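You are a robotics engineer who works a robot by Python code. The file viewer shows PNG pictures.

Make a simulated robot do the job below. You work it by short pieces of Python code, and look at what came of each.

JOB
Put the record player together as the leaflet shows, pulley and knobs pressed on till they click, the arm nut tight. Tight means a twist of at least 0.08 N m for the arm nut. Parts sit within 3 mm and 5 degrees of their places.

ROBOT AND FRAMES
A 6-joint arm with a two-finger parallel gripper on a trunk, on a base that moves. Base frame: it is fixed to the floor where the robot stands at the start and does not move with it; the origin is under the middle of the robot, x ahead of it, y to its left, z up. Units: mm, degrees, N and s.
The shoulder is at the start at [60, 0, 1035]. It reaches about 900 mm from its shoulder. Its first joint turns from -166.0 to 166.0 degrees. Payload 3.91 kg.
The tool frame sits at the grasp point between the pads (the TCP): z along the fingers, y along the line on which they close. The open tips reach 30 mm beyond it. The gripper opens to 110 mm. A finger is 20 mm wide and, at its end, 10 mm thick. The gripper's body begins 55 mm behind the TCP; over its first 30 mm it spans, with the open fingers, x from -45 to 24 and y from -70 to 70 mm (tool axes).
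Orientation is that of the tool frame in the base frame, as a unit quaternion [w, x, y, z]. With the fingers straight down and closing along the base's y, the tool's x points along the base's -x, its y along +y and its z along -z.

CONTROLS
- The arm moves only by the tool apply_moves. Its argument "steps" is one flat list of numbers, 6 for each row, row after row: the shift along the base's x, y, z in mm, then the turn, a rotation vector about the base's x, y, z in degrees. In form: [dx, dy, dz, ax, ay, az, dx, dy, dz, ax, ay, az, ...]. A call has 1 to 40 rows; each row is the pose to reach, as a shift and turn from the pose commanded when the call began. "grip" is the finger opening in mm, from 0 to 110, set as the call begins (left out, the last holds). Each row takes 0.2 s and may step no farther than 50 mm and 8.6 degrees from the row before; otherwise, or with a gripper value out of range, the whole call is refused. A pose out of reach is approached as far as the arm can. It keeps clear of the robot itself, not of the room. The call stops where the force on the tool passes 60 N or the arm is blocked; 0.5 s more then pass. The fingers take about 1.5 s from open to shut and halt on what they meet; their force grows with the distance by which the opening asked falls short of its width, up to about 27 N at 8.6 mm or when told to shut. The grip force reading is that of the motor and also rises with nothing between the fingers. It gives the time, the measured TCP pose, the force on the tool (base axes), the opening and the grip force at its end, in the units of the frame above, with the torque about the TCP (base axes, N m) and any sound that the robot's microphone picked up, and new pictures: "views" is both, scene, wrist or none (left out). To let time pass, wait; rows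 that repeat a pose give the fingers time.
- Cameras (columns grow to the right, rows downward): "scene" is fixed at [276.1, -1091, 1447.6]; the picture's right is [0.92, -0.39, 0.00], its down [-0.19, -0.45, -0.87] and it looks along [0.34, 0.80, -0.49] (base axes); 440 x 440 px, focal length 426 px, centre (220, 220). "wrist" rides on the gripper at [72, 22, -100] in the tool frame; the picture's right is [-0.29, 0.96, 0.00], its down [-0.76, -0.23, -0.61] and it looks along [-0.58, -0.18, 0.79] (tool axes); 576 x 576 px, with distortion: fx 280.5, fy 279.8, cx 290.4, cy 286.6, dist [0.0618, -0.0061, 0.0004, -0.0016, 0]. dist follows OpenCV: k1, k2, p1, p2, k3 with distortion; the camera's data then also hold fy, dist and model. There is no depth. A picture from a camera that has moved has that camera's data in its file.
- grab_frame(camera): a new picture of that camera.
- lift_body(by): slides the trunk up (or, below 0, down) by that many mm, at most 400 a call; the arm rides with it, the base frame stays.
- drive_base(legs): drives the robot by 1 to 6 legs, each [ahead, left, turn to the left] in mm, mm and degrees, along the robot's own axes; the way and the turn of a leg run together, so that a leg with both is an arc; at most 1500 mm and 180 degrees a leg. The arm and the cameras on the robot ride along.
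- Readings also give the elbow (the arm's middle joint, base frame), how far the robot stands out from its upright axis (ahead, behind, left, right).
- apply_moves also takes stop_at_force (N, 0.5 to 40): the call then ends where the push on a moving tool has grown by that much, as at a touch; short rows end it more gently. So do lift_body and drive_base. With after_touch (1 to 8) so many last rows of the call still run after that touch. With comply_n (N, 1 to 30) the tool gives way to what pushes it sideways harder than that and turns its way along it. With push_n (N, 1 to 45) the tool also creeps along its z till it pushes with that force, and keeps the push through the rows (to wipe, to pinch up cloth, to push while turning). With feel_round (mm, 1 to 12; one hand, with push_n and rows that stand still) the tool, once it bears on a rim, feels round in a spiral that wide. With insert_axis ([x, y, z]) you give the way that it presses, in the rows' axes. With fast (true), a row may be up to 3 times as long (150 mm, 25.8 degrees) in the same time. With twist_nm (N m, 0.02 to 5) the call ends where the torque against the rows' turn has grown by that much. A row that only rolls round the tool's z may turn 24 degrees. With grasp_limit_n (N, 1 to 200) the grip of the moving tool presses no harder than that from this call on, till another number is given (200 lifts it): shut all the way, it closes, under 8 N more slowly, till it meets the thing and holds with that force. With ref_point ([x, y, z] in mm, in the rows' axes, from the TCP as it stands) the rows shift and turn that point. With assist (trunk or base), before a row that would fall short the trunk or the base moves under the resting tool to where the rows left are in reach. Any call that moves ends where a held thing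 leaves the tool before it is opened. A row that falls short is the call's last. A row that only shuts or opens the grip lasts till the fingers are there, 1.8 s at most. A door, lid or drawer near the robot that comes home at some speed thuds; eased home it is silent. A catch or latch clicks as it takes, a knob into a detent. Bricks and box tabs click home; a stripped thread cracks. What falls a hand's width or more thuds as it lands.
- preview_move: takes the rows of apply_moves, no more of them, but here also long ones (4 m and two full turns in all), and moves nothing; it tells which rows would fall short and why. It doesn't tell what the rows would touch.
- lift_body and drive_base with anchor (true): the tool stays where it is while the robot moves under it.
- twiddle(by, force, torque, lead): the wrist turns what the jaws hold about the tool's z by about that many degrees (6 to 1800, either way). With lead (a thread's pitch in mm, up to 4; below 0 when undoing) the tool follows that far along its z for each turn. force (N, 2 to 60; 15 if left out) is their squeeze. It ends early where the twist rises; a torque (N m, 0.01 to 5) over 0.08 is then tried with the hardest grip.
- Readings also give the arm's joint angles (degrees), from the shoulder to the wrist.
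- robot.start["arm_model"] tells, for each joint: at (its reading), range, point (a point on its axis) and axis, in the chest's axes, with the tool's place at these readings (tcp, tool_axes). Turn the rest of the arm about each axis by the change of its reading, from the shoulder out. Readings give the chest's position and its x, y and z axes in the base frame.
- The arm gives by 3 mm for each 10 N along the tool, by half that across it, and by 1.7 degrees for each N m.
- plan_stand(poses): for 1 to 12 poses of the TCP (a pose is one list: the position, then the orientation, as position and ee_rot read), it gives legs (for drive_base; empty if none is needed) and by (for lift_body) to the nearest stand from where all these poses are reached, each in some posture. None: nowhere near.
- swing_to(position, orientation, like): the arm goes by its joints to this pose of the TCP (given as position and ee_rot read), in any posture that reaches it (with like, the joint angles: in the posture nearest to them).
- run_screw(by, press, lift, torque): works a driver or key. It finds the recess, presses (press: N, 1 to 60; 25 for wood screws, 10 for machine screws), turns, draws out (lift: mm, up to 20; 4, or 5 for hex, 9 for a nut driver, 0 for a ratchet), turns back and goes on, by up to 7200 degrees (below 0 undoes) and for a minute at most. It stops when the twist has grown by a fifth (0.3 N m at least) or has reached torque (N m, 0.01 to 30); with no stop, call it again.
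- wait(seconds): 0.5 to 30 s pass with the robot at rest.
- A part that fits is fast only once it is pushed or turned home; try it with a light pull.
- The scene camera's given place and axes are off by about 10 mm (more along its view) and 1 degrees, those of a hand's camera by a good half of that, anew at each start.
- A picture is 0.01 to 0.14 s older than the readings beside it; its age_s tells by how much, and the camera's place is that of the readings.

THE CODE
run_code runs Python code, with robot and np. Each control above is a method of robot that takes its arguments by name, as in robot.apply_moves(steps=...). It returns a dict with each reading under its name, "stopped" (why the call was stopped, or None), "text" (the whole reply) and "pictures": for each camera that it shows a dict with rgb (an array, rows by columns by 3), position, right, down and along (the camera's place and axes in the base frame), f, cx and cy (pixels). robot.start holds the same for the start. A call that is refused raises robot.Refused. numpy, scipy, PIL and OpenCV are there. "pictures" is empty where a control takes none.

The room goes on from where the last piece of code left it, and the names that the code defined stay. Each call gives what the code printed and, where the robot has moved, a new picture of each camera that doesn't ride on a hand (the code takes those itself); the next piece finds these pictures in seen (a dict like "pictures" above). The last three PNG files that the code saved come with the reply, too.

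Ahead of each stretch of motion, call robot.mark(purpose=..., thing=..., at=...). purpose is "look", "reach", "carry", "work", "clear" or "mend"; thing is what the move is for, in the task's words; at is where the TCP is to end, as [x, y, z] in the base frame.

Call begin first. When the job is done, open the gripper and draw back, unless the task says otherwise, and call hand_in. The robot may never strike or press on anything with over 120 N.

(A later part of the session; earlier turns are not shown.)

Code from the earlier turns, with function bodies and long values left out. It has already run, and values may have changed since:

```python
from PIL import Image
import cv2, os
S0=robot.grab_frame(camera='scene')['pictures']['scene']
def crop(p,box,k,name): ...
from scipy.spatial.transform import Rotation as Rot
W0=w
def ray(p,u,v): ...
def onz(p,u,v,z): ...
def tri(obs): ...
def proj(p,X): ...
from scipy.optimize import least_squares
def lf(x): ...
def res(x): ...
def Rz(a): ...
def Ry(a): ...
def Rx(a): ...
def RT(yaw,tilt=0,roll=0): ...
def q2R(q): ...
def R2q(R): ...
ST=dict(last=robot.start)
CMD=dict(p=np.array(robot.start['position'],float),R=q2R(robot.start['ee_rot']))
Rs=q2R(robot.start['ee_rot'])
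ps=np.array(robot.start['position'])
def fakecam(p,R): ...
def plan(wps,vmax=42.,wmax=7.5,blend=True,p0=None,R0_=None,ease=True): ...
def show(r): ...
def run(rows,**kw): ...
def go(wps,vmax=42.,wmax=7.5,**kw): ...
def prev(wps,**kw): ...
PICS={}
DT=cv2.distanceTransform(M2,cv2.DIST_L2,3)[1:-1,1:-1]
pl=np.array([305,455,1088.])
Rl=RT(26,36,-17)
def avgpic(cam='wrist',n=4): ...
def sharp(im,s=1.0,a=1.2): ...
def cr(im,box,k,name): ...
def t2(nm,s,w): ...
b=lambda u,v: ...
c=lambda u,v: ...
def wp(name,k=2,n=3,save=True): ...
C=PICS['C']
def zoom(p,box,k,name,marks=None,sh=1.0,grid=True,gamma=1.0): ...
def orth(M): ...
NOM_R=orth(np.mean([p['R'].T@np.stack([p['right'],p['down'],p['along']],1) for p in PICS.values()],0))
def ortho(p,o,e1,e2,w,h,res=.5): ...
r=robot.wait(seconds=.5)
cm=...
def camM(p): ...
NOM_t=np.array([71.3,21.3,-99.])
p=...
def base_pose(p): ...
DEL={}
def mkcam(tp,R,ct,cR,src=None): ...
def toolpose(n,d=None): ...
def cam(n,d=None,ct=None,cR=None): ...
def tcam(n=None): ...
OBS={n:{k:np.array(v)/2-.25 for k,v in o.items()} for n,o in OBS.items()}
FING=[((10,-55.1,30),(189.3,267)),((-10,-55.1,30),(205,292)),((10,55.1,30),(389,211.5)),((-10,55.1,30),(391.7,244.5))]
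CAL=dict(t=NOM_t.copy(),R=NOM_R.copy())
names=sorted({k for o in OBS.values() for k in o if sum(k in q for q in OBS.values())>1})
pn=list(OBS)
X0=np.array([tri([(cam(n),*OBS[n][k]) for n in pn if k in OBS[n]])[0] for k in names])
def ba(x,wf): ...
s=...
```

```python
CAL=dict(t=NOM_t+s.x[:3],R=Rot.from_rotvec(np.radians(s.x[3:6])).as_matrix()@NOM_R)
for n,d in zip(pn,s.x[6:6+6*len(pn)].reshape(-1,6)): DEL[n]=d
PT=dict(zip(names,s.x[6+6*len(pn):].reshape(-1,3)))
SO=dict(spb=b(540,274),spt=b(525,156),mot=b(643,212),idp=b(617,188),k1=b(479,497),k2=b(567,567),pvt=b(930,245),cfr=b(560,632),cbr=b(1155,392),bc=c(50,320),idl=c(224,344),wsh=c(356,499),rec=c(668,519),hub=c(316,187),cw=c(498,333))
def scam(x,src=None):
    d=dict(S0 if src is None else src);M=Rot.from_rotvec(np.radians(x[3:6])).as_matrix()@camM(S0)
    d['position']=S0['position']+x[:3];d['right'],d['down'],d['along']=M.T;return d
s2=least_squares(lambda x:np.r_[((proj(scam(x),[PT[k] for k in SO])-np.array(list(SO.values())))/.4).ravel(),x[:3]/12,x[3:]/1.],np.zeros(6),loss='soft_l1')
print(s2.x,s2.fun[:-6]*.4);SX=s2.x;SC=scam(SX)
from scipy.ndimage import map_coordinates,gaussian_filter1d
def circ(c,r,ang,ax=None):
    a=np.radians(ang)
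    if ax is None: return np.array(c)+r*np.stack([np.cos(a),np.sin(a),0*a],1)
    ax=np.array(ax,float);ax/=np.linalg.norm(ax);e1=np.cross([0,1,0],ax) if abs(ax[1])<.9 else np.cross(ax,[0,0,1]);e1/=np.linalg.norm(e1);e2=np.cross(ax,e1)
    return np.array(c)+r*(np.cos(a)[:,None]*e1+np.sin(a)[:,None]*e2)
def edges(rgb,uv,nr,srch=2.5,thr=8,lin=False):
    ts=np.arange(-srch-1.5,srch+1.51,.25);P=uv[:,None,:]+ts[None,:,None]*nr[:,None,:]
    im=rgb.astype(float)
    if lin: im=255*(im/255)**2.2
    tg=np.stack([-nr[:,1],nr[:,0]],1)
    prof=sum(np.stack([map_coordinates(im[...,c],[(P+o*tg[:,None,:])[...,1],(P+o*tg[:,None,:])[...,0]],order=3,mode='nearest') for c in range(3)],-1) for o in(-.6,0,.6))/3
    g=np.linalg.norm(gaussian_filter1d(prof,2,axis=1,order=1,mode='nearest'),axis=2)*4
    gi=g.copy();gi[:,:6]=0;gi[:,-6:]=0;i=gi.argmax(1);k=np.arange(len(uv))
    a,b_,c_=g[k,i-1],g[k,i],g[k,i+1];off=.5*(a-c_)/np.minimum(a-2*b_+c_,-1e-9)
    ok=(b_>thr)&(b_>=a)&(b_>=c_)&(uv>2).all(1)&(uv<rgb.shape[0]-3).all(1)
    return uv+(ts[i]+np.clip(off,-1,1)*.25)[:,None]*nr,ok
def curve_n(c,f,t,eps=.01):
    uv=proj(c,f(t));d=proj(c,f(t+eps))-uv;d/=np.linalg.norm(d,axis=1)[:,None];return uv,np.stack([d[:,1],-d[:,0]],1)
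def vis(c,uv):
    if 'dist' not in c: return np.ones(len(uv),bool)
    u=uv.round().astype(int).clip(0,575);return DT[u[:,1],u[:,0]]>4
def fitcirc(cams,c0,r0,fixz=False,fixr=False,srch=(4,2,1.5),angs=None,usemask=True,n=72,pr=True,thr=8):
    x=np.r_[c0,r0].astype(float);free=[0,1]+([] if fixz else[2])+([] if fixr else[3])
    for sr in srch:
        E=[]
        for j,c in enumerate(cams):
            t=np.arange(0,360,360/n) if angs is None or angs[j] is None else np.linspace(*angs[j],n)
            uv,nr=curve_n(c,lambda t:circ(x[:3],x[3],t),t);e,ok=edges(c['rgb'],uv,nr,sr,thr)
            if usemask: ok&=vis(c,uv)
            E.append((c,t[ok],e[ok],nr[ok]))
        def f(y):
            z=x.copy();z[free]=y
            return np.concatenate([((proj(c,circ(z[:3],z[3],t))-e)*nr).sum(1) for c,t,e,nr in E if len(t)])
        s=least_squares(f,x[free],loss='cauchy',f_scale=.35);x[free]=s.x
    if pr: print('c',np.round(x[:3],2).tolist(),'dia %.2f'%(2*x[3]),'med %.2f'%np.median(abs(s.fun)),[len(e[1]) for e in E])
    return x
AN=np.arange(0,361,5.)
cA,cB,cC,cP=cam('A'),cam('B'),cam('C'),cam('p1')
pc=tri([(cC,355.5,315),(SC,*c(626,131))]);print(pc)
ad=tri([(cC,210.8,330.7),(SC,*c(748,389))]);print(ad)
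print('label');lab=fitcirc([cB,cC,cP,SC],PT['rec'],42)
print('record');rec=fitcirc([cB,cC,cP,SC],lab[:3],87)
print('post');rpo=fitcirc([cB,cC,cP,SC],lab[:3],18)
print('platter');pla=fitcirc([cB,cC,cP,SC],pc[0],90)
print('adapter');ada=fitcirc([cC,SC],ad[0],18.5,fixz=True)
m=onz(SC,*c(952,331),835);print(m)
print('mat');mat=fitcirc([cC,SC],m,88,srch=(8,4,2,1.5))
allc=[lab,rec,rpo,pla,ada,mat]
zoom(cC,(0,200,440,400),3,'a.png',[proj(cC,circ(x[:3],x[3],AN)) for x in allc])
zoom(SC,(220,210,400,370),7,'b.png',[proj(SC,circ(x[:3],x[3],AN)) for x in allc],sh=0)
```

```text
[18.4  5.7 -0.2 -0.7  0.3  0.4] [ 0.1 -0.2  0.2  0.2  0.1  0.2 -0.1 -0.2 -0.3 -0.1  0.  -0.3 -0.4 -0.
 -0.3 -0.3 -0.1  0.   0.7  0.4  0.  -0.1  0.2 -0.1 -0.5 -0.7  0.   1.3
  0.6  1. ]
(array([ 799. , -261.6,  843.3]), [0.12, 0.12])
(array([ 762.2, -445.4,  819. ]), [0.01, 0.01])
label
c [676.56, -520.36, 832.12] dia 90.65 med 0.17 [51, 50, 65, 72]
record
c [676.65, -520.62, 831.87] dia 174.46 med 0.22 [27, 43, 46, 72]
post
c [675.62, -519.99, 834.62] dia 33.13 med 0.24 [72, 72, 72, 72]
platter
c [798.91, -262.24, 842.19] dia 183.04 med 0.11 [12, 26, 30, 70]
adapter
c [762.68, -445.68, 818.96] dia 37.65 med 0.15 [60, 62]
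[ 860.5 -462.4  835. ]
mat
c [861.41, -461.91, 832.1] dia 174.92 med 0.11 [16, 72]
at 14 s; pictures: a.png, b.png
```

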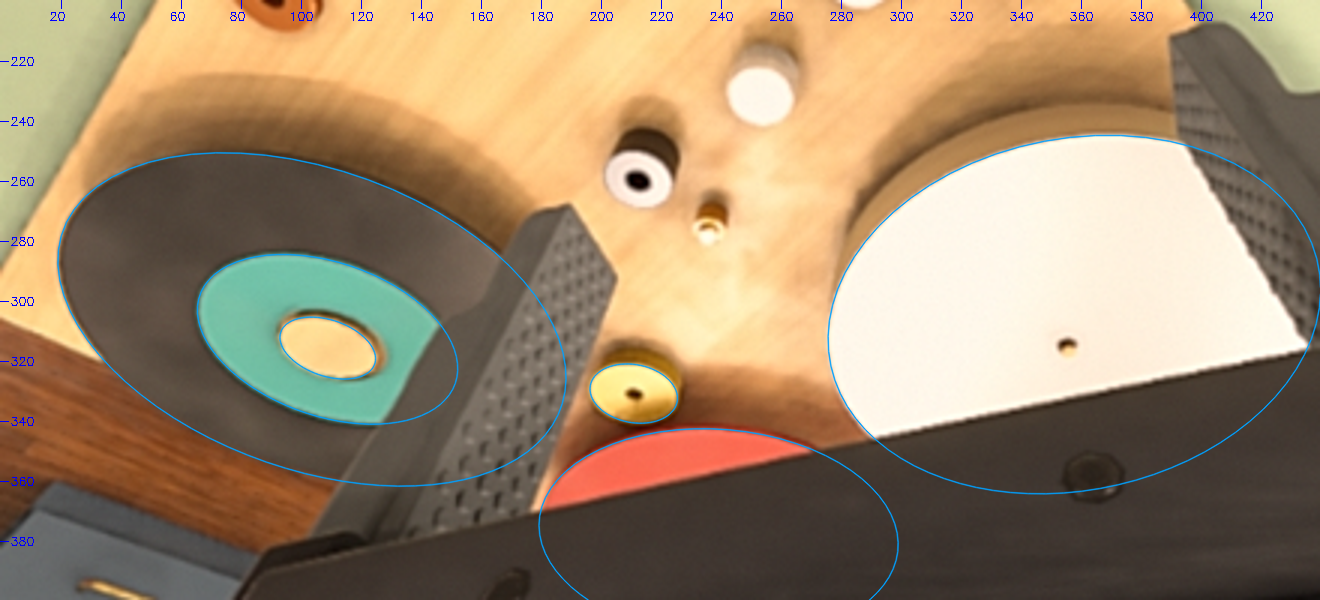

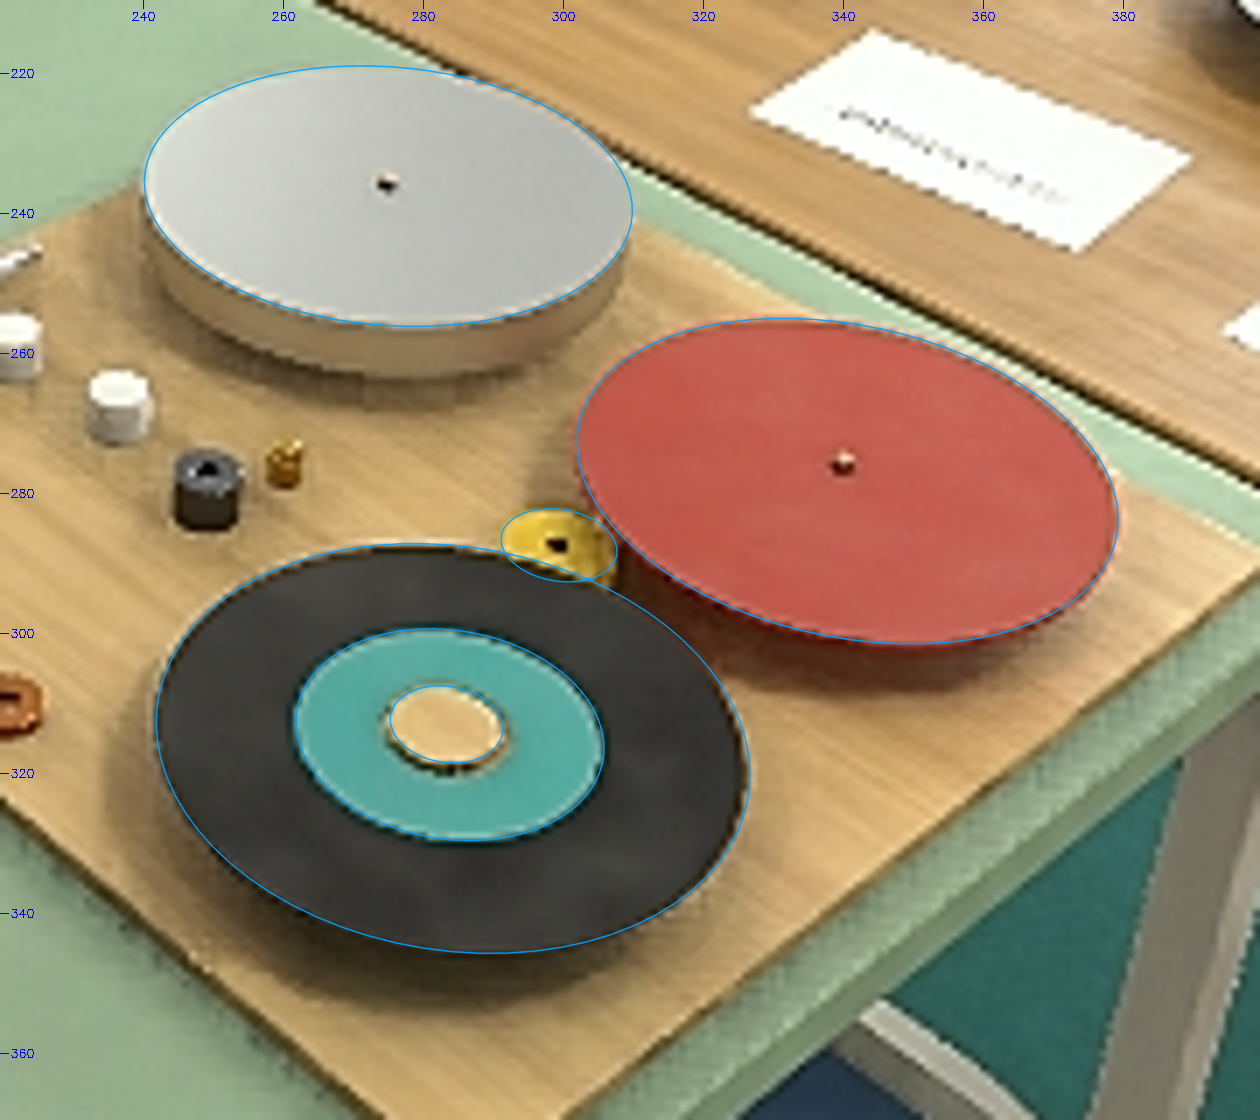

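```python
def fitline(cams,p0,p1,fixz=False,srch=(5,2,1.5),n=60,pr=True,usemask=True):
    p0=np.array(p0,float);p1=np.array(p1,float);d=(p1-p0)/np.linalg.norm(p1-p0);nn=np.array([-d[1],d[0],0]);x=np.zeros(3)
    def pts(x,t): return p0+(p1-p0)*t[:,None]+nn*(x[0]*(1-t)+x[1]*t)[:,None]+np.array([0,0,0 if fixz else x[2]])
    for sr in srch:
        E=[]
        for c in cams:
            t=np.linspace(0,1,n);uv,nr=curve_n(c,lambda t:pts(x,t),t,1e-3);e,ok=edges(c['rgb'],uv,nr,sr,5)
            if usemask: ok&=vis(c,uv)
            ok&=((pts(x,t)-c['position'])@c['along'])>20
            E.append((c,t[ok],e[ok],nr[ok]))
        s=least_squares(lambda x:np.concatenate([((proj(c,pts(x,t))-e)*nr).sum(1) for c,t,e,nr in E if len(t)]+[x[2:]*1e-3]),x,loss='cauchy',f_scale=.35);x=s.x
    q=pts(x,np.array([0,1.]))
    if pr: print(q[0],q[1],'ang %.2f'%np.degrees(np.arctan2(*(q[1]-q[0])[1::-1])),'med %.2f'%np.median(abs(s.fun)),[len(e[1]) for e in E])
    return q
zt=797
fr=onz(SC,262.5,413,zt);br=onz(SC,415.5,290,zt);fl=onz(SC,15,173,zt);print(fr,br,fl)
front=fitline([SC,cP,cB,cam('W0')],fr+(fl-fr)*.03,fr+(fl-fr)*.6)
end=fitline([SC],fr+(br-fr)*.05,fr+(br-fr)*.95,fixz=True)
bcs=[onz(SC,*c(u,v),803) for u,v in[(50,320),(686,850),(1258,398)]];print(bcs)
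d=PT['cbr']-PT['cfr'];print('plinth ang',np.degrees(np.arctan2(d[1],d[0])),np.linalg.norm(d))
print('platter bottom');pb=fitcirc([cC,SC],pla[:3]-[0,0,23],pla[3],fixr=True,angs=[(140,220),(200,280)],srch=(2,1.5))
for z in(815,817,819,821): print(z,np.linalg.norm((onz(SC,278,263.3,z)-pla[:3])[:2]),np.linalg.norm((onz(cC,364,233.8,z)-pla[:3])[:2]))
T=tcam()
def onx(c,u,v,x):
    o,d=ray(c,u,v);return o+d*(x-o[0])/d[0]
for u,v in[(172,783),(978,616),(82,928),(1095,755),(1088,788),(1040,592),(1097,645),(950,608),(890,462),(858,460)]:
    print((u,v),'z=-55',onz(T,u/2,v/2,-55),'x=24',onx(T,u/2,v/2,24),'x=12',onx(T,u/2,v/2,12))
```

```text
[ 541.1 -686.7  797. ] [1026.6 -538.7  797. ] [158.4 565.  797. ]
[ 528.8 -649.4  793.1] [309.2  63.6 793.1] ang 107.12 med 0.35 [60, 37, 0, 43]
[ 565.2 -678.6  797. ] [1002.2 -545.6  797. ] ang 16.93 med 0.11 [60]
[array([ 484.9, -249.1,  803. ]), array([ 611.7, -646.8,  803. ]), array([ 991.2, -528.1,  803. ])]
plinth ang 17.41650934872028 214.53834706901674
platter bottom
c [799.35, -261.93, 820.14] dia 183.04 med 0.07 [69, 68]
815 83.95520267887085 89.02826790657923
817 86.70538073210186 90.03788114559714
819 89.45807876027789 91.05138458978337
821 92.21307108861676 92.06864976760285
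(172, 783) z=-55 [ 22.9 -52.9 -55. ] x=24 [ 24.  -51.3 -56. ] x=12 [ 12.  -68.6 -45.3]
(978, 616) z=-55 [ 22.8  54.8 -55. ] x=24 [ 24.   54.1 -56. ] x=12 [ 12.   60.7 -45.4]
(82, 928) z=-55 [-10.5 -99.3 -55. ] x=24 [ 24.  -50.4 -73.9] x=12 [ 12.  -67.4 -67.3]
(1095, 755) z=-55 [ -8.8  71.7 -55. ] x=24 [ 24.   53.8 -73.3] x=12 [ 12.   60.4 -66.6]
(1088, 788) z=-55 [-17.2  72.4 -55. ] x=24 [ 24.   51.6 -76. ] x=12 [ 12.   57.6 -69.9]
(1040, 592) z=-55 [ 24.7  60.5 -55. ] x=24 [ 24.   60.9 -54.3] x=12 [ 12.   69.1 -43.3]
(1097, 645) z=-55 [ 14.3  67.6 -55. ] x=24 [ 24.   61.  -62.4] x=12 [ 12.   69.2 -53.3]
(950, 608) z=-55 [ 25.   51.8 -55. ] x=24 [ 24.   52.3 -54.1] x=12 [ 12.   58.5 -43. ]
(890, 462) z=-55 [ 45.7  45.2 -55. ] x=24 [ 24.   59.3 -21.7] x=12 [12.  67.1 -3.4]
(858, 460) z=-55 [ 46.8  42.5 -55. ] x=24 [ 24.   55.7 -18.8] x=12 [12.  62.7  0.3]
at 14 s; pictures: none, as the robot has not moved
```

```python
TA=17.1;nv=np.array([np.cos(np.radians(TA)),np.sin(np.radians(TA)),0]);tv=np.array([-nv[1],nv[0],0]);ez=np.array([0,0,1.])
def TF(n,t,z): return nv*n+tv*t+ez*z
def NT(p): return np.array([np.dot(p[:3],nv),np.dot(p[:3],tv),p[2]])
for k,v in PT.items(): print(k,NT(v),end='; ')
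print(NT(rec),NT(mat),NT(pla),NT(ada))
AM=robot.start['arm_model'];JI=[0,1,3,4,5,6]
JP=np.array(AM['point'])[JI];JA=np.array(AM['axis'])[JI];JA/=np.linalg.norm(JA,axis=1)[:,None];J0=np.array(AM['at'])[JI];JR=np.array(AM['range'])[JI]
def fk(q):
    R=np.eye(3);t=np.zeros(3);pts=[];axs=[]
    for i in range(6):
        pts.append(R@JP[i]+t);axs.append(R@JA[i])
        Ri=cv2.Rodrigues(JA[i]*np.radians(q[i]-J0[i]))[0]
        t=t+R@(JP[i]-Ri@JP[i]);R=R@Ri
    return R@np.array(AM['tcp'])+t,R@np.array(AM['tool_axes']).T,np.array(pts),np.array(axs)
def ik(p,R,base,q0,it=60):
    """base=(x,y,heading,chest z)"""
    Rb=Rz(base[2]);pl_=Rb.T@(np.array(p)-[base[0],base[1],base[3]]);Rl_=Rb.T@R;q=np.array(q0,float)
    for _ in range(it):
        pp,RR,pts,axs=fk(q);e=np.r_[pl_-pp,200*cv2.Rodrigues(orth(Rl_@RR.T))[0].ravel()]
        if np.linalg.norm(e)<.05: break
        Jm=np.vstack([np.cross(axs,pp-pts).T,200*axs.T])
        dq=np.degrees(Jm.T@np.linalg.solve(Jm@Jm.T+25*np.eye(6),e));dq*=min(1,20/max(abs(dq).max(),1e-9));q=np.clip(q+dq,JR[:,0],JR[:,1])
    return q,np.linalg.norm(e)
def RH(psi,th,up=1):
    """side grip; psi from table n axis; th = pitch down; up=+1: tool y up"""
    a=np.radians(psi+TA);t=np.radians(th);z=np.array([np.cos(t)*np.cos(a),np.cos(t)*np.sin(a),-np.sin(t)]);y=up*np.array([np.sin(t)*np.cos(a),np.sin(t)*np.sin(a),np.cos(t)])
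    return np.stack([np.cross(y,z),y,z],1)
def hd(psi): a=np.radians(psi+TA);return np.array([np.cos(a),np.sin(a),0])
def bestik(p,R,base):
    out=[]
    a=-np.degrees(np.arctan2(p[1]-base[1],p[0]-base[0]))+base[2]
    for j5,j6 in((0,70),(80,60),(-80,60),(0,-60)):
      for j7 in(-90,90):
        q,e=ik(p,R,base,[a,40,80,j5,j6,j7],40)
        if e<.5 and not any(abs(q-o).max()<3 for o in out): out.append(q)
    return out
print(fk(np.array(ST['last']['joint angles'])[JI])[0])
SP=PT['spb']
tests={'plat pick':(np.r_[pla[:2],836]-hd(-85)*103,RH(-85,20)),
'plat place0':(np.r_[SP[:2],890]-hd(0)*103,RH(0,20)),
'plat place15':(np.r_[SP[:2],890]-hd(15)*103,RH(15,20)),
'mat place15':(np.r_[SP[:2],895]-hd(15)*100,RH(15,0)),
'mat pick60':(np.r_[mat[:2],831]-hd(60)*100,RH(60,0)),
'rec pick60':(np.r_[rec[:2],831]-hd(60)*100,RH(60,0)),
'motor':(PT['mot']+[0,0,35],RT(90)),'pulley':([700,-365,840],RT(30))}
for bn,bt in((-20,-350),(-20,-450),(-20,-550),(-20,-650)):
    B_=np.r_[TF(bn,bt,0)[:2],0,1035];print('BASE',bn,bt)
    for k,(p,R) in tests.items(): print('  ',k,[np.round(q).astype(int).tolist() for q in bestik(p,R,B_)])
```

```text
bc [ 390.5 -383.5  803.3]; cbr [ 593.4 -272.6  854.6]; cfr [ 378.9 -273.8  855.2]; cw [ 531.4 -554.1  824.6]; hub [ 537.7 -408.2  828.6]; idl [ 431.  -470.5  821.5]; idp [538.  -37.  855.6]; k1 [ 395.4 -197.6  857.9]; k2 [ 396.2 -250.2  858.6]; mot [533.5 -63.1 856.5]; pvt [ 539.9 -229.3  907.4]; rec [ 492.6 -694.   834.4]; spb [485.  -78.2 856. ]; spt [484.6 -78.4 898.4]; wsh [ 415.4 -586.3  814. ]; [ 493.7 -696.6  831.9] [ 687.5 -694.8  832.1] [ 686.5 -485.6  842.2] [ 597.9 -650.2  819. ]
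[ 636.3 -264.   -56.5]
BASE -20 -350
   plat pick [[-33, 87, 30, -67, 90, -151], [-33, 87, 30, 113, -90, 29]]
   plat place0 [[-79, 50, 113, -111, 63, -106], [-79, 50, 113, 69, -63, 74]]
   plat place15 [[-70, 49, 124, -140, 64, -95], [-70, 49, 124, 40, -64, 85]]
   mat place15 [[-71, 63, 121, -141, 93, -88], [-71, 63, 121, 39, -93, 92]]
   mat pick60 []
   rec pick60 []
   motor [[-49, 57, 57, 0, 66, -41]]
   pulley [[3, 58, 65, 0, 57, -33]]
BASE -20 -450
   plat pick [[-41, 97, 8, -65, 102, -159], [-41, 97, 8, 115, -102, 21]]
   plat place0 [[-86, 55, 96, -99, 62, -121], [-86, 55, 96, 81, -62, 59]]
   plat place15 [[-80, 51, 109, -125, 57, -107], [-80, 51, 109, 55, -57, 73]]
   mat place15 [[-81, 62, 106, -131, 83, -99], [-81, 62, 106, 49, -82, 81]]
   mat pick60 []
   rec pick60 [[41, 86, 48, 69, 110, -48], [41, 86, 48, -111, -110, 132]]
   motor [[-56, 66, 38, 0, 76, -34]]
   pulley [[-8, 55, 72, 0, 53, -22]]
BASE -20 -550
   plat pick []
   plat place0 [[-90, 63, 75, -89, 64, -135], [-90, 63, 75, 91, -64, 44]]
   plat place15 [[-86, 57, 91, -111, 54, -122], [-86, 57, 91, 69, -54, 58]]
   mat place15 [[-87, 66, 89, -123, 76, -111], [-87, 66, 89, 57, -76, 69]]
   mat pick60 [[21, 95, 28, 86, 97, -33], [21, 95, 28, -94, -97, 147]]
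   rec pick60 [[35, 79, 71, 71, 101, -61], [35, 79, 71, -109, -101, 119]]
   motor []
   pulley [[-18, 54, 74, 0, 52, -12]]
BASE -20 -650
   plat pick []
   plat place0 [[-93, 74, 49, -80, 68, -152], [-93, 74, 49, 100, -68, 28]]
   plat place15 [[-90, 65, 69, -98, 53, -139], [-90, 65, 69, 82, -53, 41]]
   mat place15 [[-90, 73, 67, -115, 70, -126], [-90, 73, 67, 65, -70, 54]]
   mat pick60 [[13, 86, 49, 90, 90, -45], [13, 86, 49, -90, -90, 135]]
   rec pick60 [[27, 75, 87, 77, 94, -72], [27, 75, 87, -103, -94, 108]]
   motor []
   pulley [[-29, 55, 71, 0, 54, -1]]
at 14 s; pictures: none, as the robot has not moved
```

```python
pu=tri([(cC,236.0,276.5),(SC,*c(555,322)),(cA,28.5,385)]);print(pu,NT(pu[0]))
tg=TF(-20,-380,0);print(tg)
robot.mark(purpose='reach',thing='pulley',at=[float(pu[0][0]),float(pu[0][1]),836.])
r=robot.drive_base(legs=[[float(tg[0]-2),float(tg[1]+1),0]],anchor=True);ST['last']=r;print(r['text'])
CMD['p']=np.array(r['position']);CMD['R']=q2R(r['ee_rot'])
def wp(name,k=2,n=3,save=True):
    p=avgpic(n=n);p['tcp']=np.array(ST['last']['position']);p['R']=q2R(ST['last']['ee_rot']);p['gap']=ST['last']['finger_gap'];p['cmd']=(CMD['p'].copy(),CMD['R'].copy());PICS[name]=p;DEL.pop(name,None)
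    if save: Image.fromarray(sharp(p['rgb'],1,.8)[:400]).resize((576*k,400*k),Image.BICUBIC).save(name+'.png')
    return cam(name)
cD=wp('D')
```

```text
(array([ 703.3, -366.1,  818.2]), [0.62, 0.85, 1.24]) [ 564.6 -556.7  818.2]
[  92.6 -369.1    0. ]
time_s: 21.6
position: [634.7, -251.7, 977.6]
ee_rot: [0.001, 0.083, 0.997, -0.002]
contact_force: [0.3, 0.7, -0.9]
moment: [0.0, 0.02, -0.01]
finger_gap: 110.2
grip_force: 0.0
joint angles: [-12.1, 37.6, 0.0, 75.4, -0.3, 66.9, 22.2]
elbow: [346.3, -314.6, 1341.9]
trunk travel left (down, up): [-475.0, 115.0]
robot x, y, heading: [89.3, -362.1, 0.6]
stands out: [593.0, 296.0, 296.0, 296.0]
chest position: [90.2, -358.9, 1035.1]
chest axes: [[1.0, 0.0092, -0.0009], [-0.0092, 1.0, -0.0004], [0.0009, 0.0004, 1.0]]
at 22 s; pictures: scene, D.png
```

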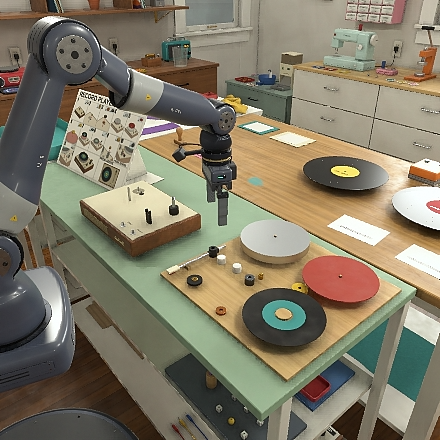

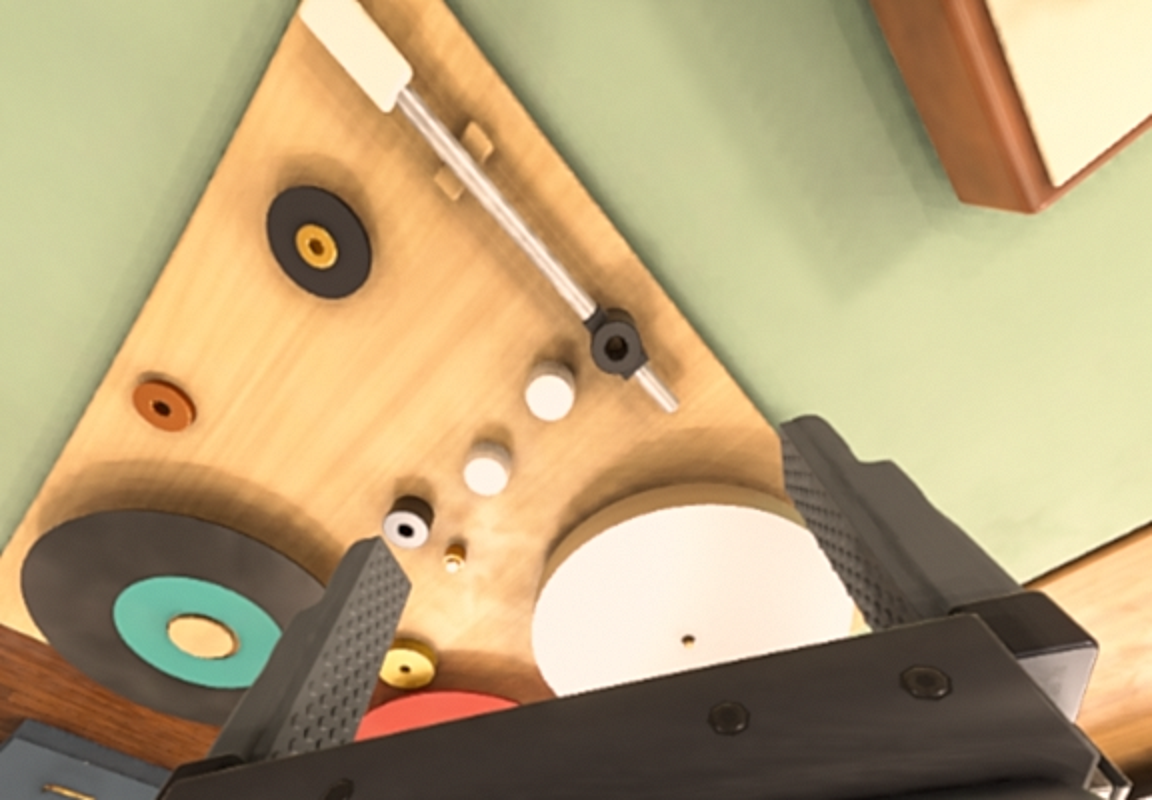

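```python
for k,uv in dict(idl=(316,246),wsh=(162,408),cw=(405,530),hub=(616,347),rec=(201,637),cbr=(1055,188)).items():
    print(k,(proj(cD,PT[k])[0]-(np.array(uv)/2-.25)).round(2).tolist())
pu=pu[0]
go([((pu[0]-15,pu[1]+25,925),RT(6)),((pu[0],pu[1],878),RT(TA))],grip=34)
cE=wp('E')
uv=proj(cE,pu)[0];zoom(cE,(uv[0]-80,uv[1]-70,uv[0]+80,uv[1]+70),7,'a.png',[[uv]])
```

```text
idl [0.99, 0.09]
wsh [0.34, -0.15]
cw [0.83, 0.04]
hub [1.18, -0.36]
rec [0.67, -0.19]
cbr [1.84, -1.17]
t 23.3 p [703.3, -364.4, 875.4] F [-0.7, 0.0, -0.4] M [-0.02, -0.02, 0.01] gap 34.0 gf 0.1 J [1.1, 53.6, 0.0, 66.4, -0.1, 59.9, -17.6] | stop: None
   > joints allow a turn about the tool's z of: [190.0, -150.0]
   cmd-meas [ 0.  -1.7  2.6] [ 0.1 -0.1 -0. ]
at 23 s; pictures: scene, E.png, a.png
```

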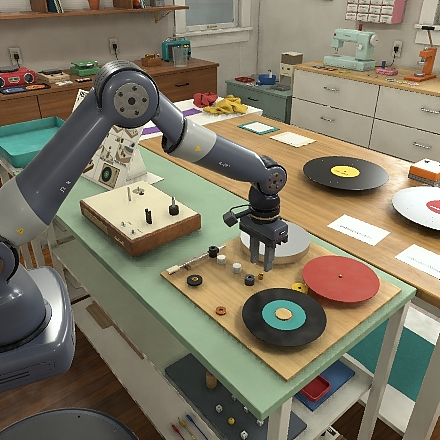

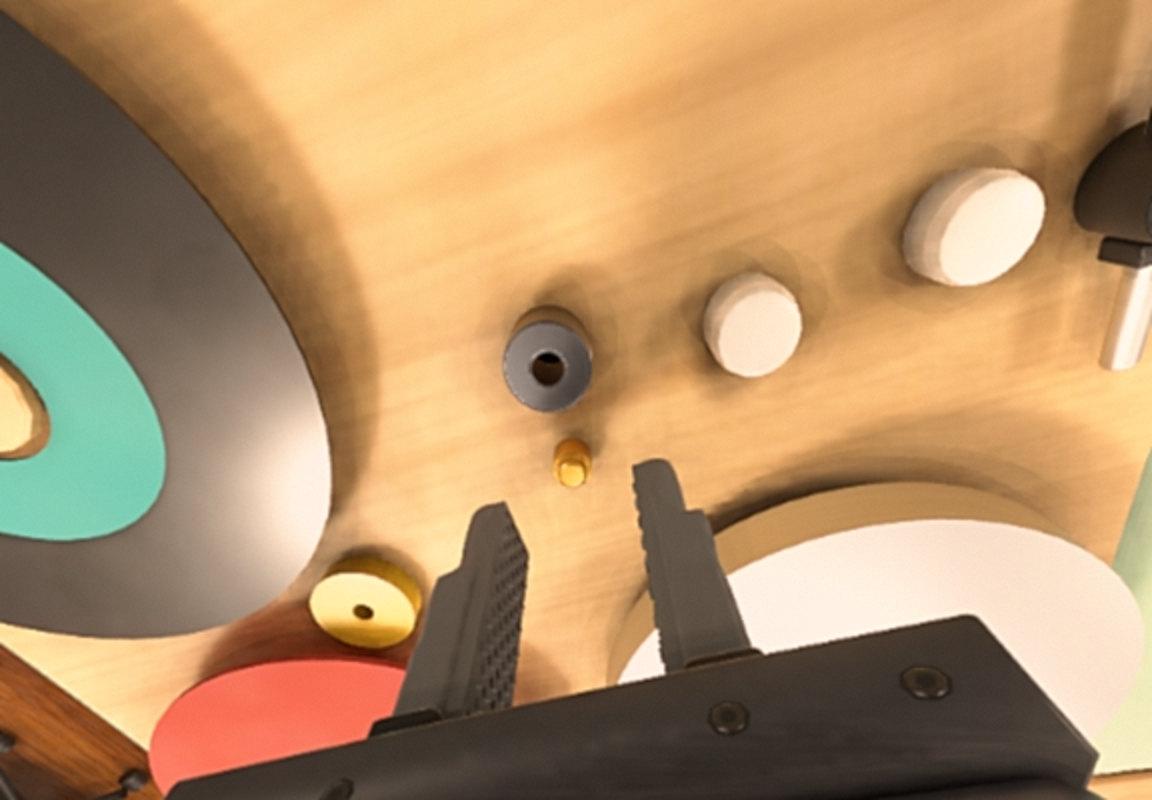

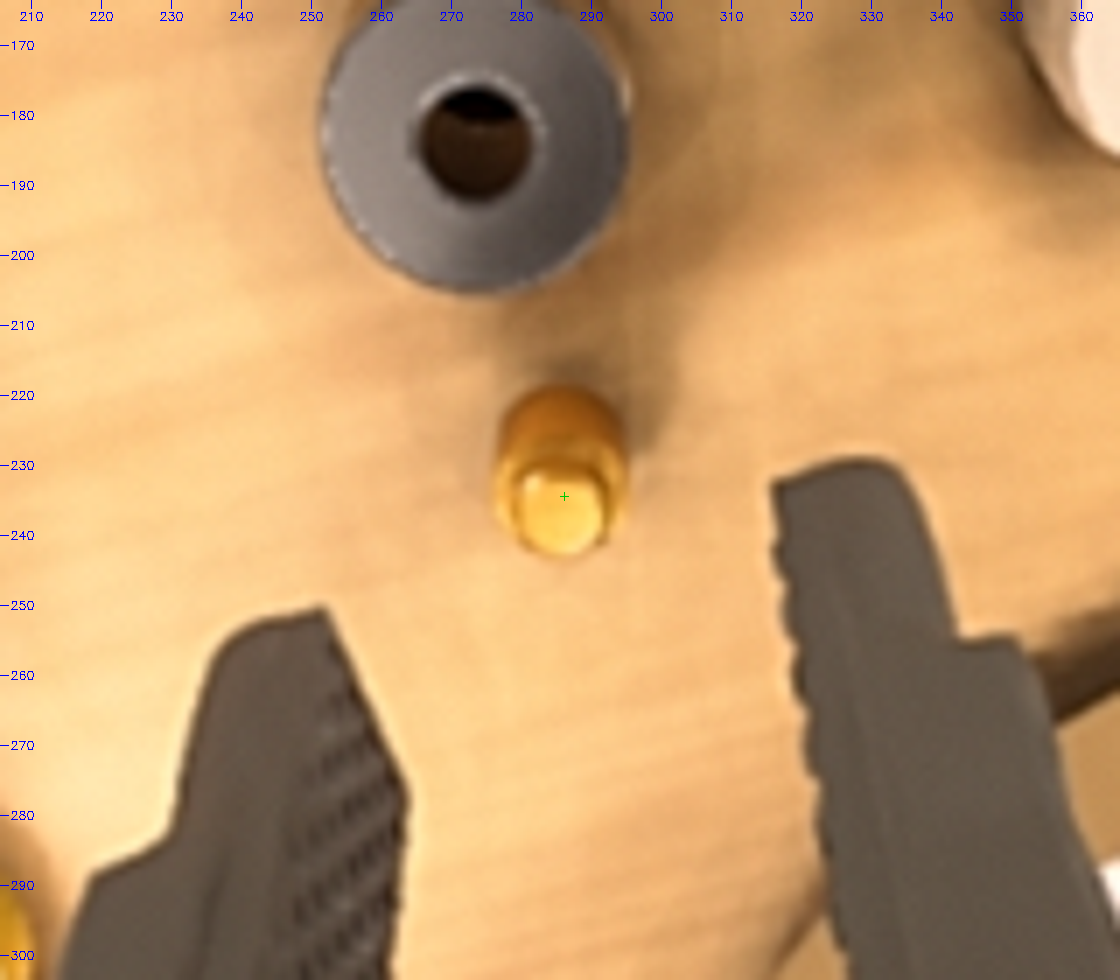

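```python
from scipy.sparse import lil_matrix
CI={}  # name -> dict(x=[cx,cy,cz,r], pics={name:angles or None})
def addc(k,c,r,pics,ang=None): CI[k]=dict(x=np.r_[c,r].astype(float),pics={p:(ang or {}).get(p) for p in pics})
kA=tri([(cC,286.3,190.3),(cD,274.5,198.3),(cE,490,113)])[0];kB=tri([(cC,253.3,231.3),(cD,242.5,237),(cE,378,165.5)])[0];print(kA,kB)
addc('lab',lab[:3],lab[3],['B','C','D','E','p1','S']);addc('pla',pla[:3],pla[3],['B','C','D','E','p1','S']);addc('mat',mat[:3],mat[3],['C','D','E','S'])
addc('rec',rec[:3],rec[3],['B','C','D','E','p1','S'])
addc('cw',PT['cw'],11.2,['C','D','E']);addc('cwh',PT['cw'],4,['C','D','E']);addc('ada',ada[:3],ada[3],['C','D','E'])
addc('idh',PT['idl'],7,['B','C','D']);addc('idl',PT['idl']-[0,0,3],18,['B','C','D','p1'])
addc('hubh',PT['hub'],4.2,['C','D']);addc('wsh',PT['wsh'],12,['B','C','D']);addc('wshh',PT['wsh'],3.8,['B','C','D'])
addc('mot',PT['mot'],7.5,['A','B','p1']);addc('idp',PT['idp'],17,['A','p1']);addc('k1',PT['k1'],8,['A','B','p1']);addc('k2',PT['k2'],8,['A','B','p1'])
addc('kA',kA,10,['C','D','E']);addc('kB',kB,10,['C','D','E'])
LI={}
def addl(k,p0,p1,pics): LI[k]=dict(p0=np.array(p0,float),p1=np.array(p1,float),x=np.zeros(3),pics=pics)
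addl('pf',TF(379,-268,855.5),TF(379,10,855.5),['A','B','p1']);addl('pr',TF(385,-273.3,855.5),TF(588,-273,855.5),['A','B','C','D','p1'])
addl('pb',TF(593.4,-268,855.5),TF(593.4,10,855.5),['A','B','D','p1']);addl('pl',TF(385,17,855.5),TF(588,17,855.5),['A','p1'])
def lpts(L,x,t):
    d=L['p1']-L['p0'];nn=np.array([-d[1],d[0],0])/np.linalg.norm(d[:2]);return L['p0']+d*t[:,None]+nn*(x[0]*(1-t)+x[1]*t)[:,None]+np.array([0,0,x[2]])
def gmask(gap):
    m=np.zeros((576,576),np.uint8);cv2.fillPoly(m,[np.array([(0,520),(42,465),(85,390),(490,306),(549,378),(576,410),(576,576),(0,576)])],1);T=tcam()
    for sg in(1,-1):
        for (y0,y1,z0,z1,xw) in((0,9,-5,30,10),(0,13,-45,2,11),(0,16,-56,-43,13)):
            P=np.array([(x,sg*(gap/2+y),z) for x in(-xw,xw) for y in(y0,y1) for z in(z0,z1)])
            cv2.fillConvexPoly(m,cv2.convexHull(proj(T,P).round().astype(np.int32)),1)
    return cv2.distanceTransform(np.pad(1-m,1),cv2.DIST_L2,3)[1:-1,1:-1]
GM={}
_mk=mkcam
def mkcam(tp,R,ct,cR,src=None):
    c=_mk(tp,R,ct,cR,src)
    if src is not None: c['gap']=src['gap']
    return c
def vis(c,uv):
    if 'dist' not in c: return np.ones(len(uv),bool)
    g=round(c.get('gap',110))
    if g not in GM: GM[g]=gmask(g)
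    u=uv.round().astype(int).clip(0,575);return GM[g][u[:,1],u[:,0]]>4
FING+=[((10,-17,30),(251.9,250.2)),((10,17,30),(315.6,232.5)),((-10,-17,30),(263.9,277))]
POBS={}  # point obs: name -> {pic:uv}
for n,o in OBS.items():
    for k,uv in o.items():
        if k in('spb','spt','pvt','bc'): POBS.setdefault(k,{})[n]=uv
for k in('spb','spt','pvt','bc','mot','idp','k1','k2','cfr','cbr','idl','wsh','hub'):
    POBS.setdefault(k,{n:o[k] for n,o in OBS.items() if k in o})['S']=np.array(SO[k])
PP={k:PT[k].copy() for k in POBS};FW=[9.6]
def BA(srch=(3,1.8,1.3),verbose=True):
    global SX,SC
    pn=sorted(({p for C_ in list(CI.values())+list(LI.values()) for p in C_['pics']}|{p for o in POBS.values() for p in o})-{'S'})
    for sr in srch:
        cams={n:cam(n) for n in pn};cams['S']=scam(SX);E=[]
        for k,C_ in CI.items():
            for n,an in C_['pics'].items():
                c=cams[n];x=C_['x'];N=int(np.clip(x[3]*2.5,20,70));t=np.arange(0,360,360/N) if an is None else np.linspace(*an,N)
                uv,nr=curve_n(c,lambda t:circ(x[:3],x[3],t),t);e,ok=edges(c['rgb'],uv,nr,sr);ok&=vis(c,uv)
                if ok.sum()>3: E.append(('c',k,n,t[ok],e[ok],nr[ok]))
        for k,L in LI.items():
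            for n in L['pics']:
                c=cams[n];t=np.linspace(0,1,40);uv,nr=curve_n(c,lambda t:lpts(L,L['x'],t),t,1e-3);e,ok=edges(c['rgb'],uv,nr,sr);ok&=vis(c,uv)
                if ok.sum()>3: E.append(('l',k,n,t[ok],e[ok],nr[ok]))
        idx={};xs=[]
        def reg(k,v): idx[k]=slice(sum(map(len,xs)),sum(map(len,xs))+len(v));xs.append(np.array(v,float))
        reg('cal',np.r_[CAL['t']-NOM_t,np.degrees(Rot.from_matrix(CAL['R']@NOM_R.T).as_rotvec())]);reg('fw',FW);reg(('d','S'),SX)
        for n in pn: reg(('d',n),DEL.get(n,np.zeros(6)))
        for k in CI: reg(('c',k),CI[k]['x'])
        for k in LI: reg(('l',k),LI[k]['x'])
        for k in POBS: reg(('p',k),PP[k])
        x0=np.concatenate(xs)
        def f(x,dep=None):
            cl=x[idx['cal']];ct=NOM_t+cl[:3];cR=Rot.from_rotvec(np.radians(cl[3:])).as_matrix()@NOM_R
            cs={n:cam(n,x[idx['d',n]],ct,cR) for n in pn};cs['S']=scam(x[idx['d','S']]);R_=[]
            def put(r,ks,rob=False):
                r=np.ravel(r)
                if rob: r=np.sign(r)*np.sqrt(np.log1p(r*r))*rob
                R_.append(r)
                if dep is not None: dep.append(ks)
            put(cl/[4,4,4,.5,.5,.5],['cal']);put(x[idx['d','S']]/[12,12,12,1,1,1],[('d','S')]);fw=x[idx['fw']][0];put((fw-10)/.5,['fw'])
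            for n in pn: put(x[idx['d',n]]/[.7,.7,.7,.08,.08,.08],[('d',n)])
            put((proj(mkcam(np.zeros(3),np.eye(3),ct,cR),np.array([f[0] for f in FING])*[fw/10,1,1])-[f[1] for f in FING])/.7,['cal','fw'])
            for ty,k,n,t,e,nr in E:
                y=x[idx[ty,k]];P=circ(y[:3],y[3],t) if ty=='c' else lpts(LI[k],y,t)
                put(((proj(cs[n],P)-e)*nr).sum(1)/.35,['cal',('d',n),(ty,k)],.5)
            for k,o in POBS.items():
                for n,uv in o.items(): put((proj(cs[n],x[idx['p',k]])-uv)/.6,['cal',('d',n),('p',k)],1)
            return R_ if dep is not None else np.concatenate(R_)
        dep=[];R_=f(x0,dep);Sp=lil_matrix((sum(map(len,R_)),len(x0)),dtype=int);i=0
        for r,ks in zip(R_,dep):
            for k in ks: Sp[i:i+len(r),idx[k]]=1
            i+=len(r)
        from scipy.optimize._numdiff import approx_derivative,group_columns
        Sp=Sp.tocsr();grp=group_columns(Sp)
        s=least_squares(f,x0,jac=lambda x:approx_derivative(f,x,method='2-point',abs_step=1e-4,sparsity=(Sp,grp)).toarray(),x_scale='jac',max_nfev=20);x=s.x
        cl=x[idx['cal']];CAL['t']=NOM_t+cl[:3];CAL['R']=Rot.from_rotvec(np.radians(cl[3:])).as_matrix()@NOM_R;SX=x[idx['d','S']];SC=scam(SX);FW[0]=x[idx['fw']][0]
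        for n in pn: DEL[n]=x[idx['d',n]]
        for k in CI: CI[k]['x']=x[idx['c',k]]
        for k in LI: LI[k]['x']=x[idx['l',k]]
        for k in POBS: PP[k]=x[idx['p',k]]
    cov=np.linalg.pinv(s.jac.T@s.jac);sd=np.sqrt(np.diag(cov));r2=lambda v:np.round(v,2).tolist()
    print('cal',r2(cl),'sd',r2(sd[:6]),'fw',r2(FW),'cost',s.cost,'fing',r2(f(x,[])[3+len(pn)]*.7))
    if verbose:
        for n in pn: print(' ',n,r2(DEL[n]))
        for k in CI: print(' ',k,r2(CI[k]['x'][:3]),'nt',NT(CI[k]['x']),'dia %.1f'%(2*CI[k]['x'][3]))
        for k in LI: print(' ',k,[NT(q) for q in lpts(LI[k],LI[k]['x'],np.array([0,1.]))])
        for k in POBS: print(' ',k,r2(PP[k]),NT(PP[k]))
import time;t0=time.time();BA();print(time.time()-t0)
def ov(n,name,box=(0,0,576,400),k=2,extra=[]):
    c=cam(n);ms=[proj(c,circ(C_['x'][:3],C_['x'][3],AN)) for C_ in CI.values() if n in C_['pics']]+[proj(c,lpts(L,L['x'],np.linspace(0,1,20))) for L in LI.values() if n in L['pics']]
    zoom(c,box,k,name,ms+extra)
ov('E','a.png');ov('A','b.png');ov('C','c.png')
```

```text
[ 641.7 -270.1  821.1] [ 662.2 -317.9  822.9]
Traceback (most recent call last):
  File "code22", line 103, in <module>
    import time;t0=time.time();BA();print(time.time()-t0)
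                               ~~^^
  File "code22", line 49, in BA
    cams={n:cam(n) for n in pn};cams['S']=scam(SX);E=[]
            ~~~^^^
  File "code16", line 22, in cam
    return mkcam(tp,R,CAL['t'] if ct is None else ct,CAL['R'] if cR is None else cR,PICS[n])
  File "code22", line 30, in mkcam
    if src is not None: c['gap']=src['gap']
                                 ~~~^^^^^^^
KeyError: 'gap'
at 23 s; pictures: none, as the robot has not moved
```

```python
for p in PICS.values(): p.setdefault('gap',110.2)
import time;t0=time.time();BA();print(time.time()-t0)
def ov(n,name,box=(0,0,576,400),k=2,extra=[]):
    c=cam(n);ms=[proj(c,circ(C_['x'][:3],C_['x'][3],AN)) for C_ in CI.values() if n in C_['pics']]+[proj(c,lpts(L,L['x'],np.linspace(0,1,20))) for L in LI.values() if n in L['pics']]
    zoom(c,box,k,name,ms+extra)
ov('E','a.png');ov('A','b.png');ov('C','c.png')
```

```text
code22:96: RuntimeWarning: invalid value encountered in sqrt
  cov=np.linalg.pinv(s.jac.T@s.jac);sd=np.sqrt(np.diag(cov));r2=lambda v:np.round(v,2).tolist()
cal [5.44, 2.83, -3.84, -0.41, -0.12, 0.24] sd [0.35, 0.25, 0.46, 0.06, 0.09, 0.09] fw [9.47] cost 101.0716558586035 fing [-0.38, 0.25, 0.06, 0.4, 0.07, -0.05, 0.42, -0.46, 0.77, -0.39, -1.85, 0.31, 1.0, 0.03]
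  A [-0.12, 0.1, 0.16, -0.01, -0.0, -0.02]
  B [-0.04, -1.02, 0.05, 0.0, 0.01, -0.07]
  C [0.36, 0.04, -0.19, 0.07, 0.01, 0.05]
  D [0.08, 0.86, -0.15, -0.01, -0.01, 0.01]
  E [-0.07, -0.2, 0.06, -0.02, -0.03, 0.01]
  p1 [-0.26, 0.23, 0.09, 0.01, 0.0, -0.01]
  lab [677.04, -520.7, 829.69] nt [ 494.  -696.8  829.7] dia 90.2
  pla [799.96, -261.88, 840.94] nt [ 687.6 -485.5  840.9] dia 183.9
  mat [862.67, -461.78, 830.45] nt [ 688.8 -695.   830.5] dia 175.8
  rec [677.23, -520.54, 829.58] nt [ 494.2 -696.7  829.6] dia 174.4
  cw [671.8, -373.78, 821.3] nt [ 532.2 -554.8  821.3] dia 23.1
  cwh [670.79, -372.71, 824.12] nt [ 531.5 -553.5  824.1] dia 8.4
  ada [763.69, -445.79, 816.57] nt [ 598.8 -650.6  816.6] dia 37.5
  idh [550.41, -322.88, 819.96] nt [ 431.1 -470.4  820. ] dia 14.5
  idl [550.34, -322.36, 817.5] nt [ 431.2 -469.9  817.5] dia 38.4
  hubh [633.46, -231.86, 831.64] nt [ 537.3 -407.9  831.6] dia 9.9
  wsh [569.81, -438.49, 811.53] nt [ 415.7 -586.7  811.5] dia 23.9
  wshh [569.85, -438.42, 812.18] nt [ 415.7 -586.6  812.2] dia 6.8
  mot [529.27, 96.87, 856.03] nt [534.4 -63.  856. ] dia 15.6
  idp [525.53, 122.83, 855.31] nt [538.4 -37.1 855.3] dia 37.4
  k1 [435.89, -72.61, 856.03] nt [ 395.3 -197.6  856. ] dia 15.2
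  k2 [452.15, -122.86, 857.81] nt [ 396.  -250.4  857.8] dia 14.4
  kA [641.97, -269.08, 823.05] nt [ 534.5 -445.9  823. ] dia 21.1
  kB [662.96, -317.43, 822.89] nt [ 540.3 -498.3  822.9] dia 21.0
  pf [array([ 378.6, -268. ,  854.6]), array([376.3,  10. , 854.6])]
  pr [array([ 385. , -274.5,  853.8]), array([ 588. , -272.6,  853.8])]
  pb [array([ 593.6, -268. ,  855.2]), array([591.8,  10. , 855.2])]
  pl [array([ 3.8e+02, -2.2e+13,  1.6e+13]), array([5.9e+02, 8.2e+13, 1.6e+13])]
  spb [486.56, 68.44, 855.61] [485.2 -77.7 855.6]
  spt [486.09, 67.97, 898.42] [484.6 -78.  898.4]
  pvt [584.58, -60.61, 906.1] [ 540.9 -229.8  906.1]
  bc [486.05, -250.99, 802.76] [ 390.8 -382.8  802.8]
  mot [529.02, 97.23, 855.93] [534.2 -62.6 855.9]
  idp [525.14, 123.48, 855.24] [538.2 -36.4 855.2]
  k1 [436.37, -72.36, 856.77] [ 395.8 -197.5  856.8]
  k2 [452.56, -122.75, 857.02] [ 396.5 -250.4  857. ]
  cfr [442.77, -150.73, 853.45] [ 378.9 -274.3  853.5]
  cbr [647.41, -85.7, 854.66] [ 593.6 -272.3  854.7]
  idl [550.46, -322.96, 819.94] [ 431.2 -470.5  819.9]
  wsh [569.73, -438.48, 811.96] [ 415.6 -586.6  812. ]
  hub [634.69, -231.63, 826.58] [ 538.5 -408.   826.6]
62.646728515625
at 23 s; pictures: a.png, b.png, c.png
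```

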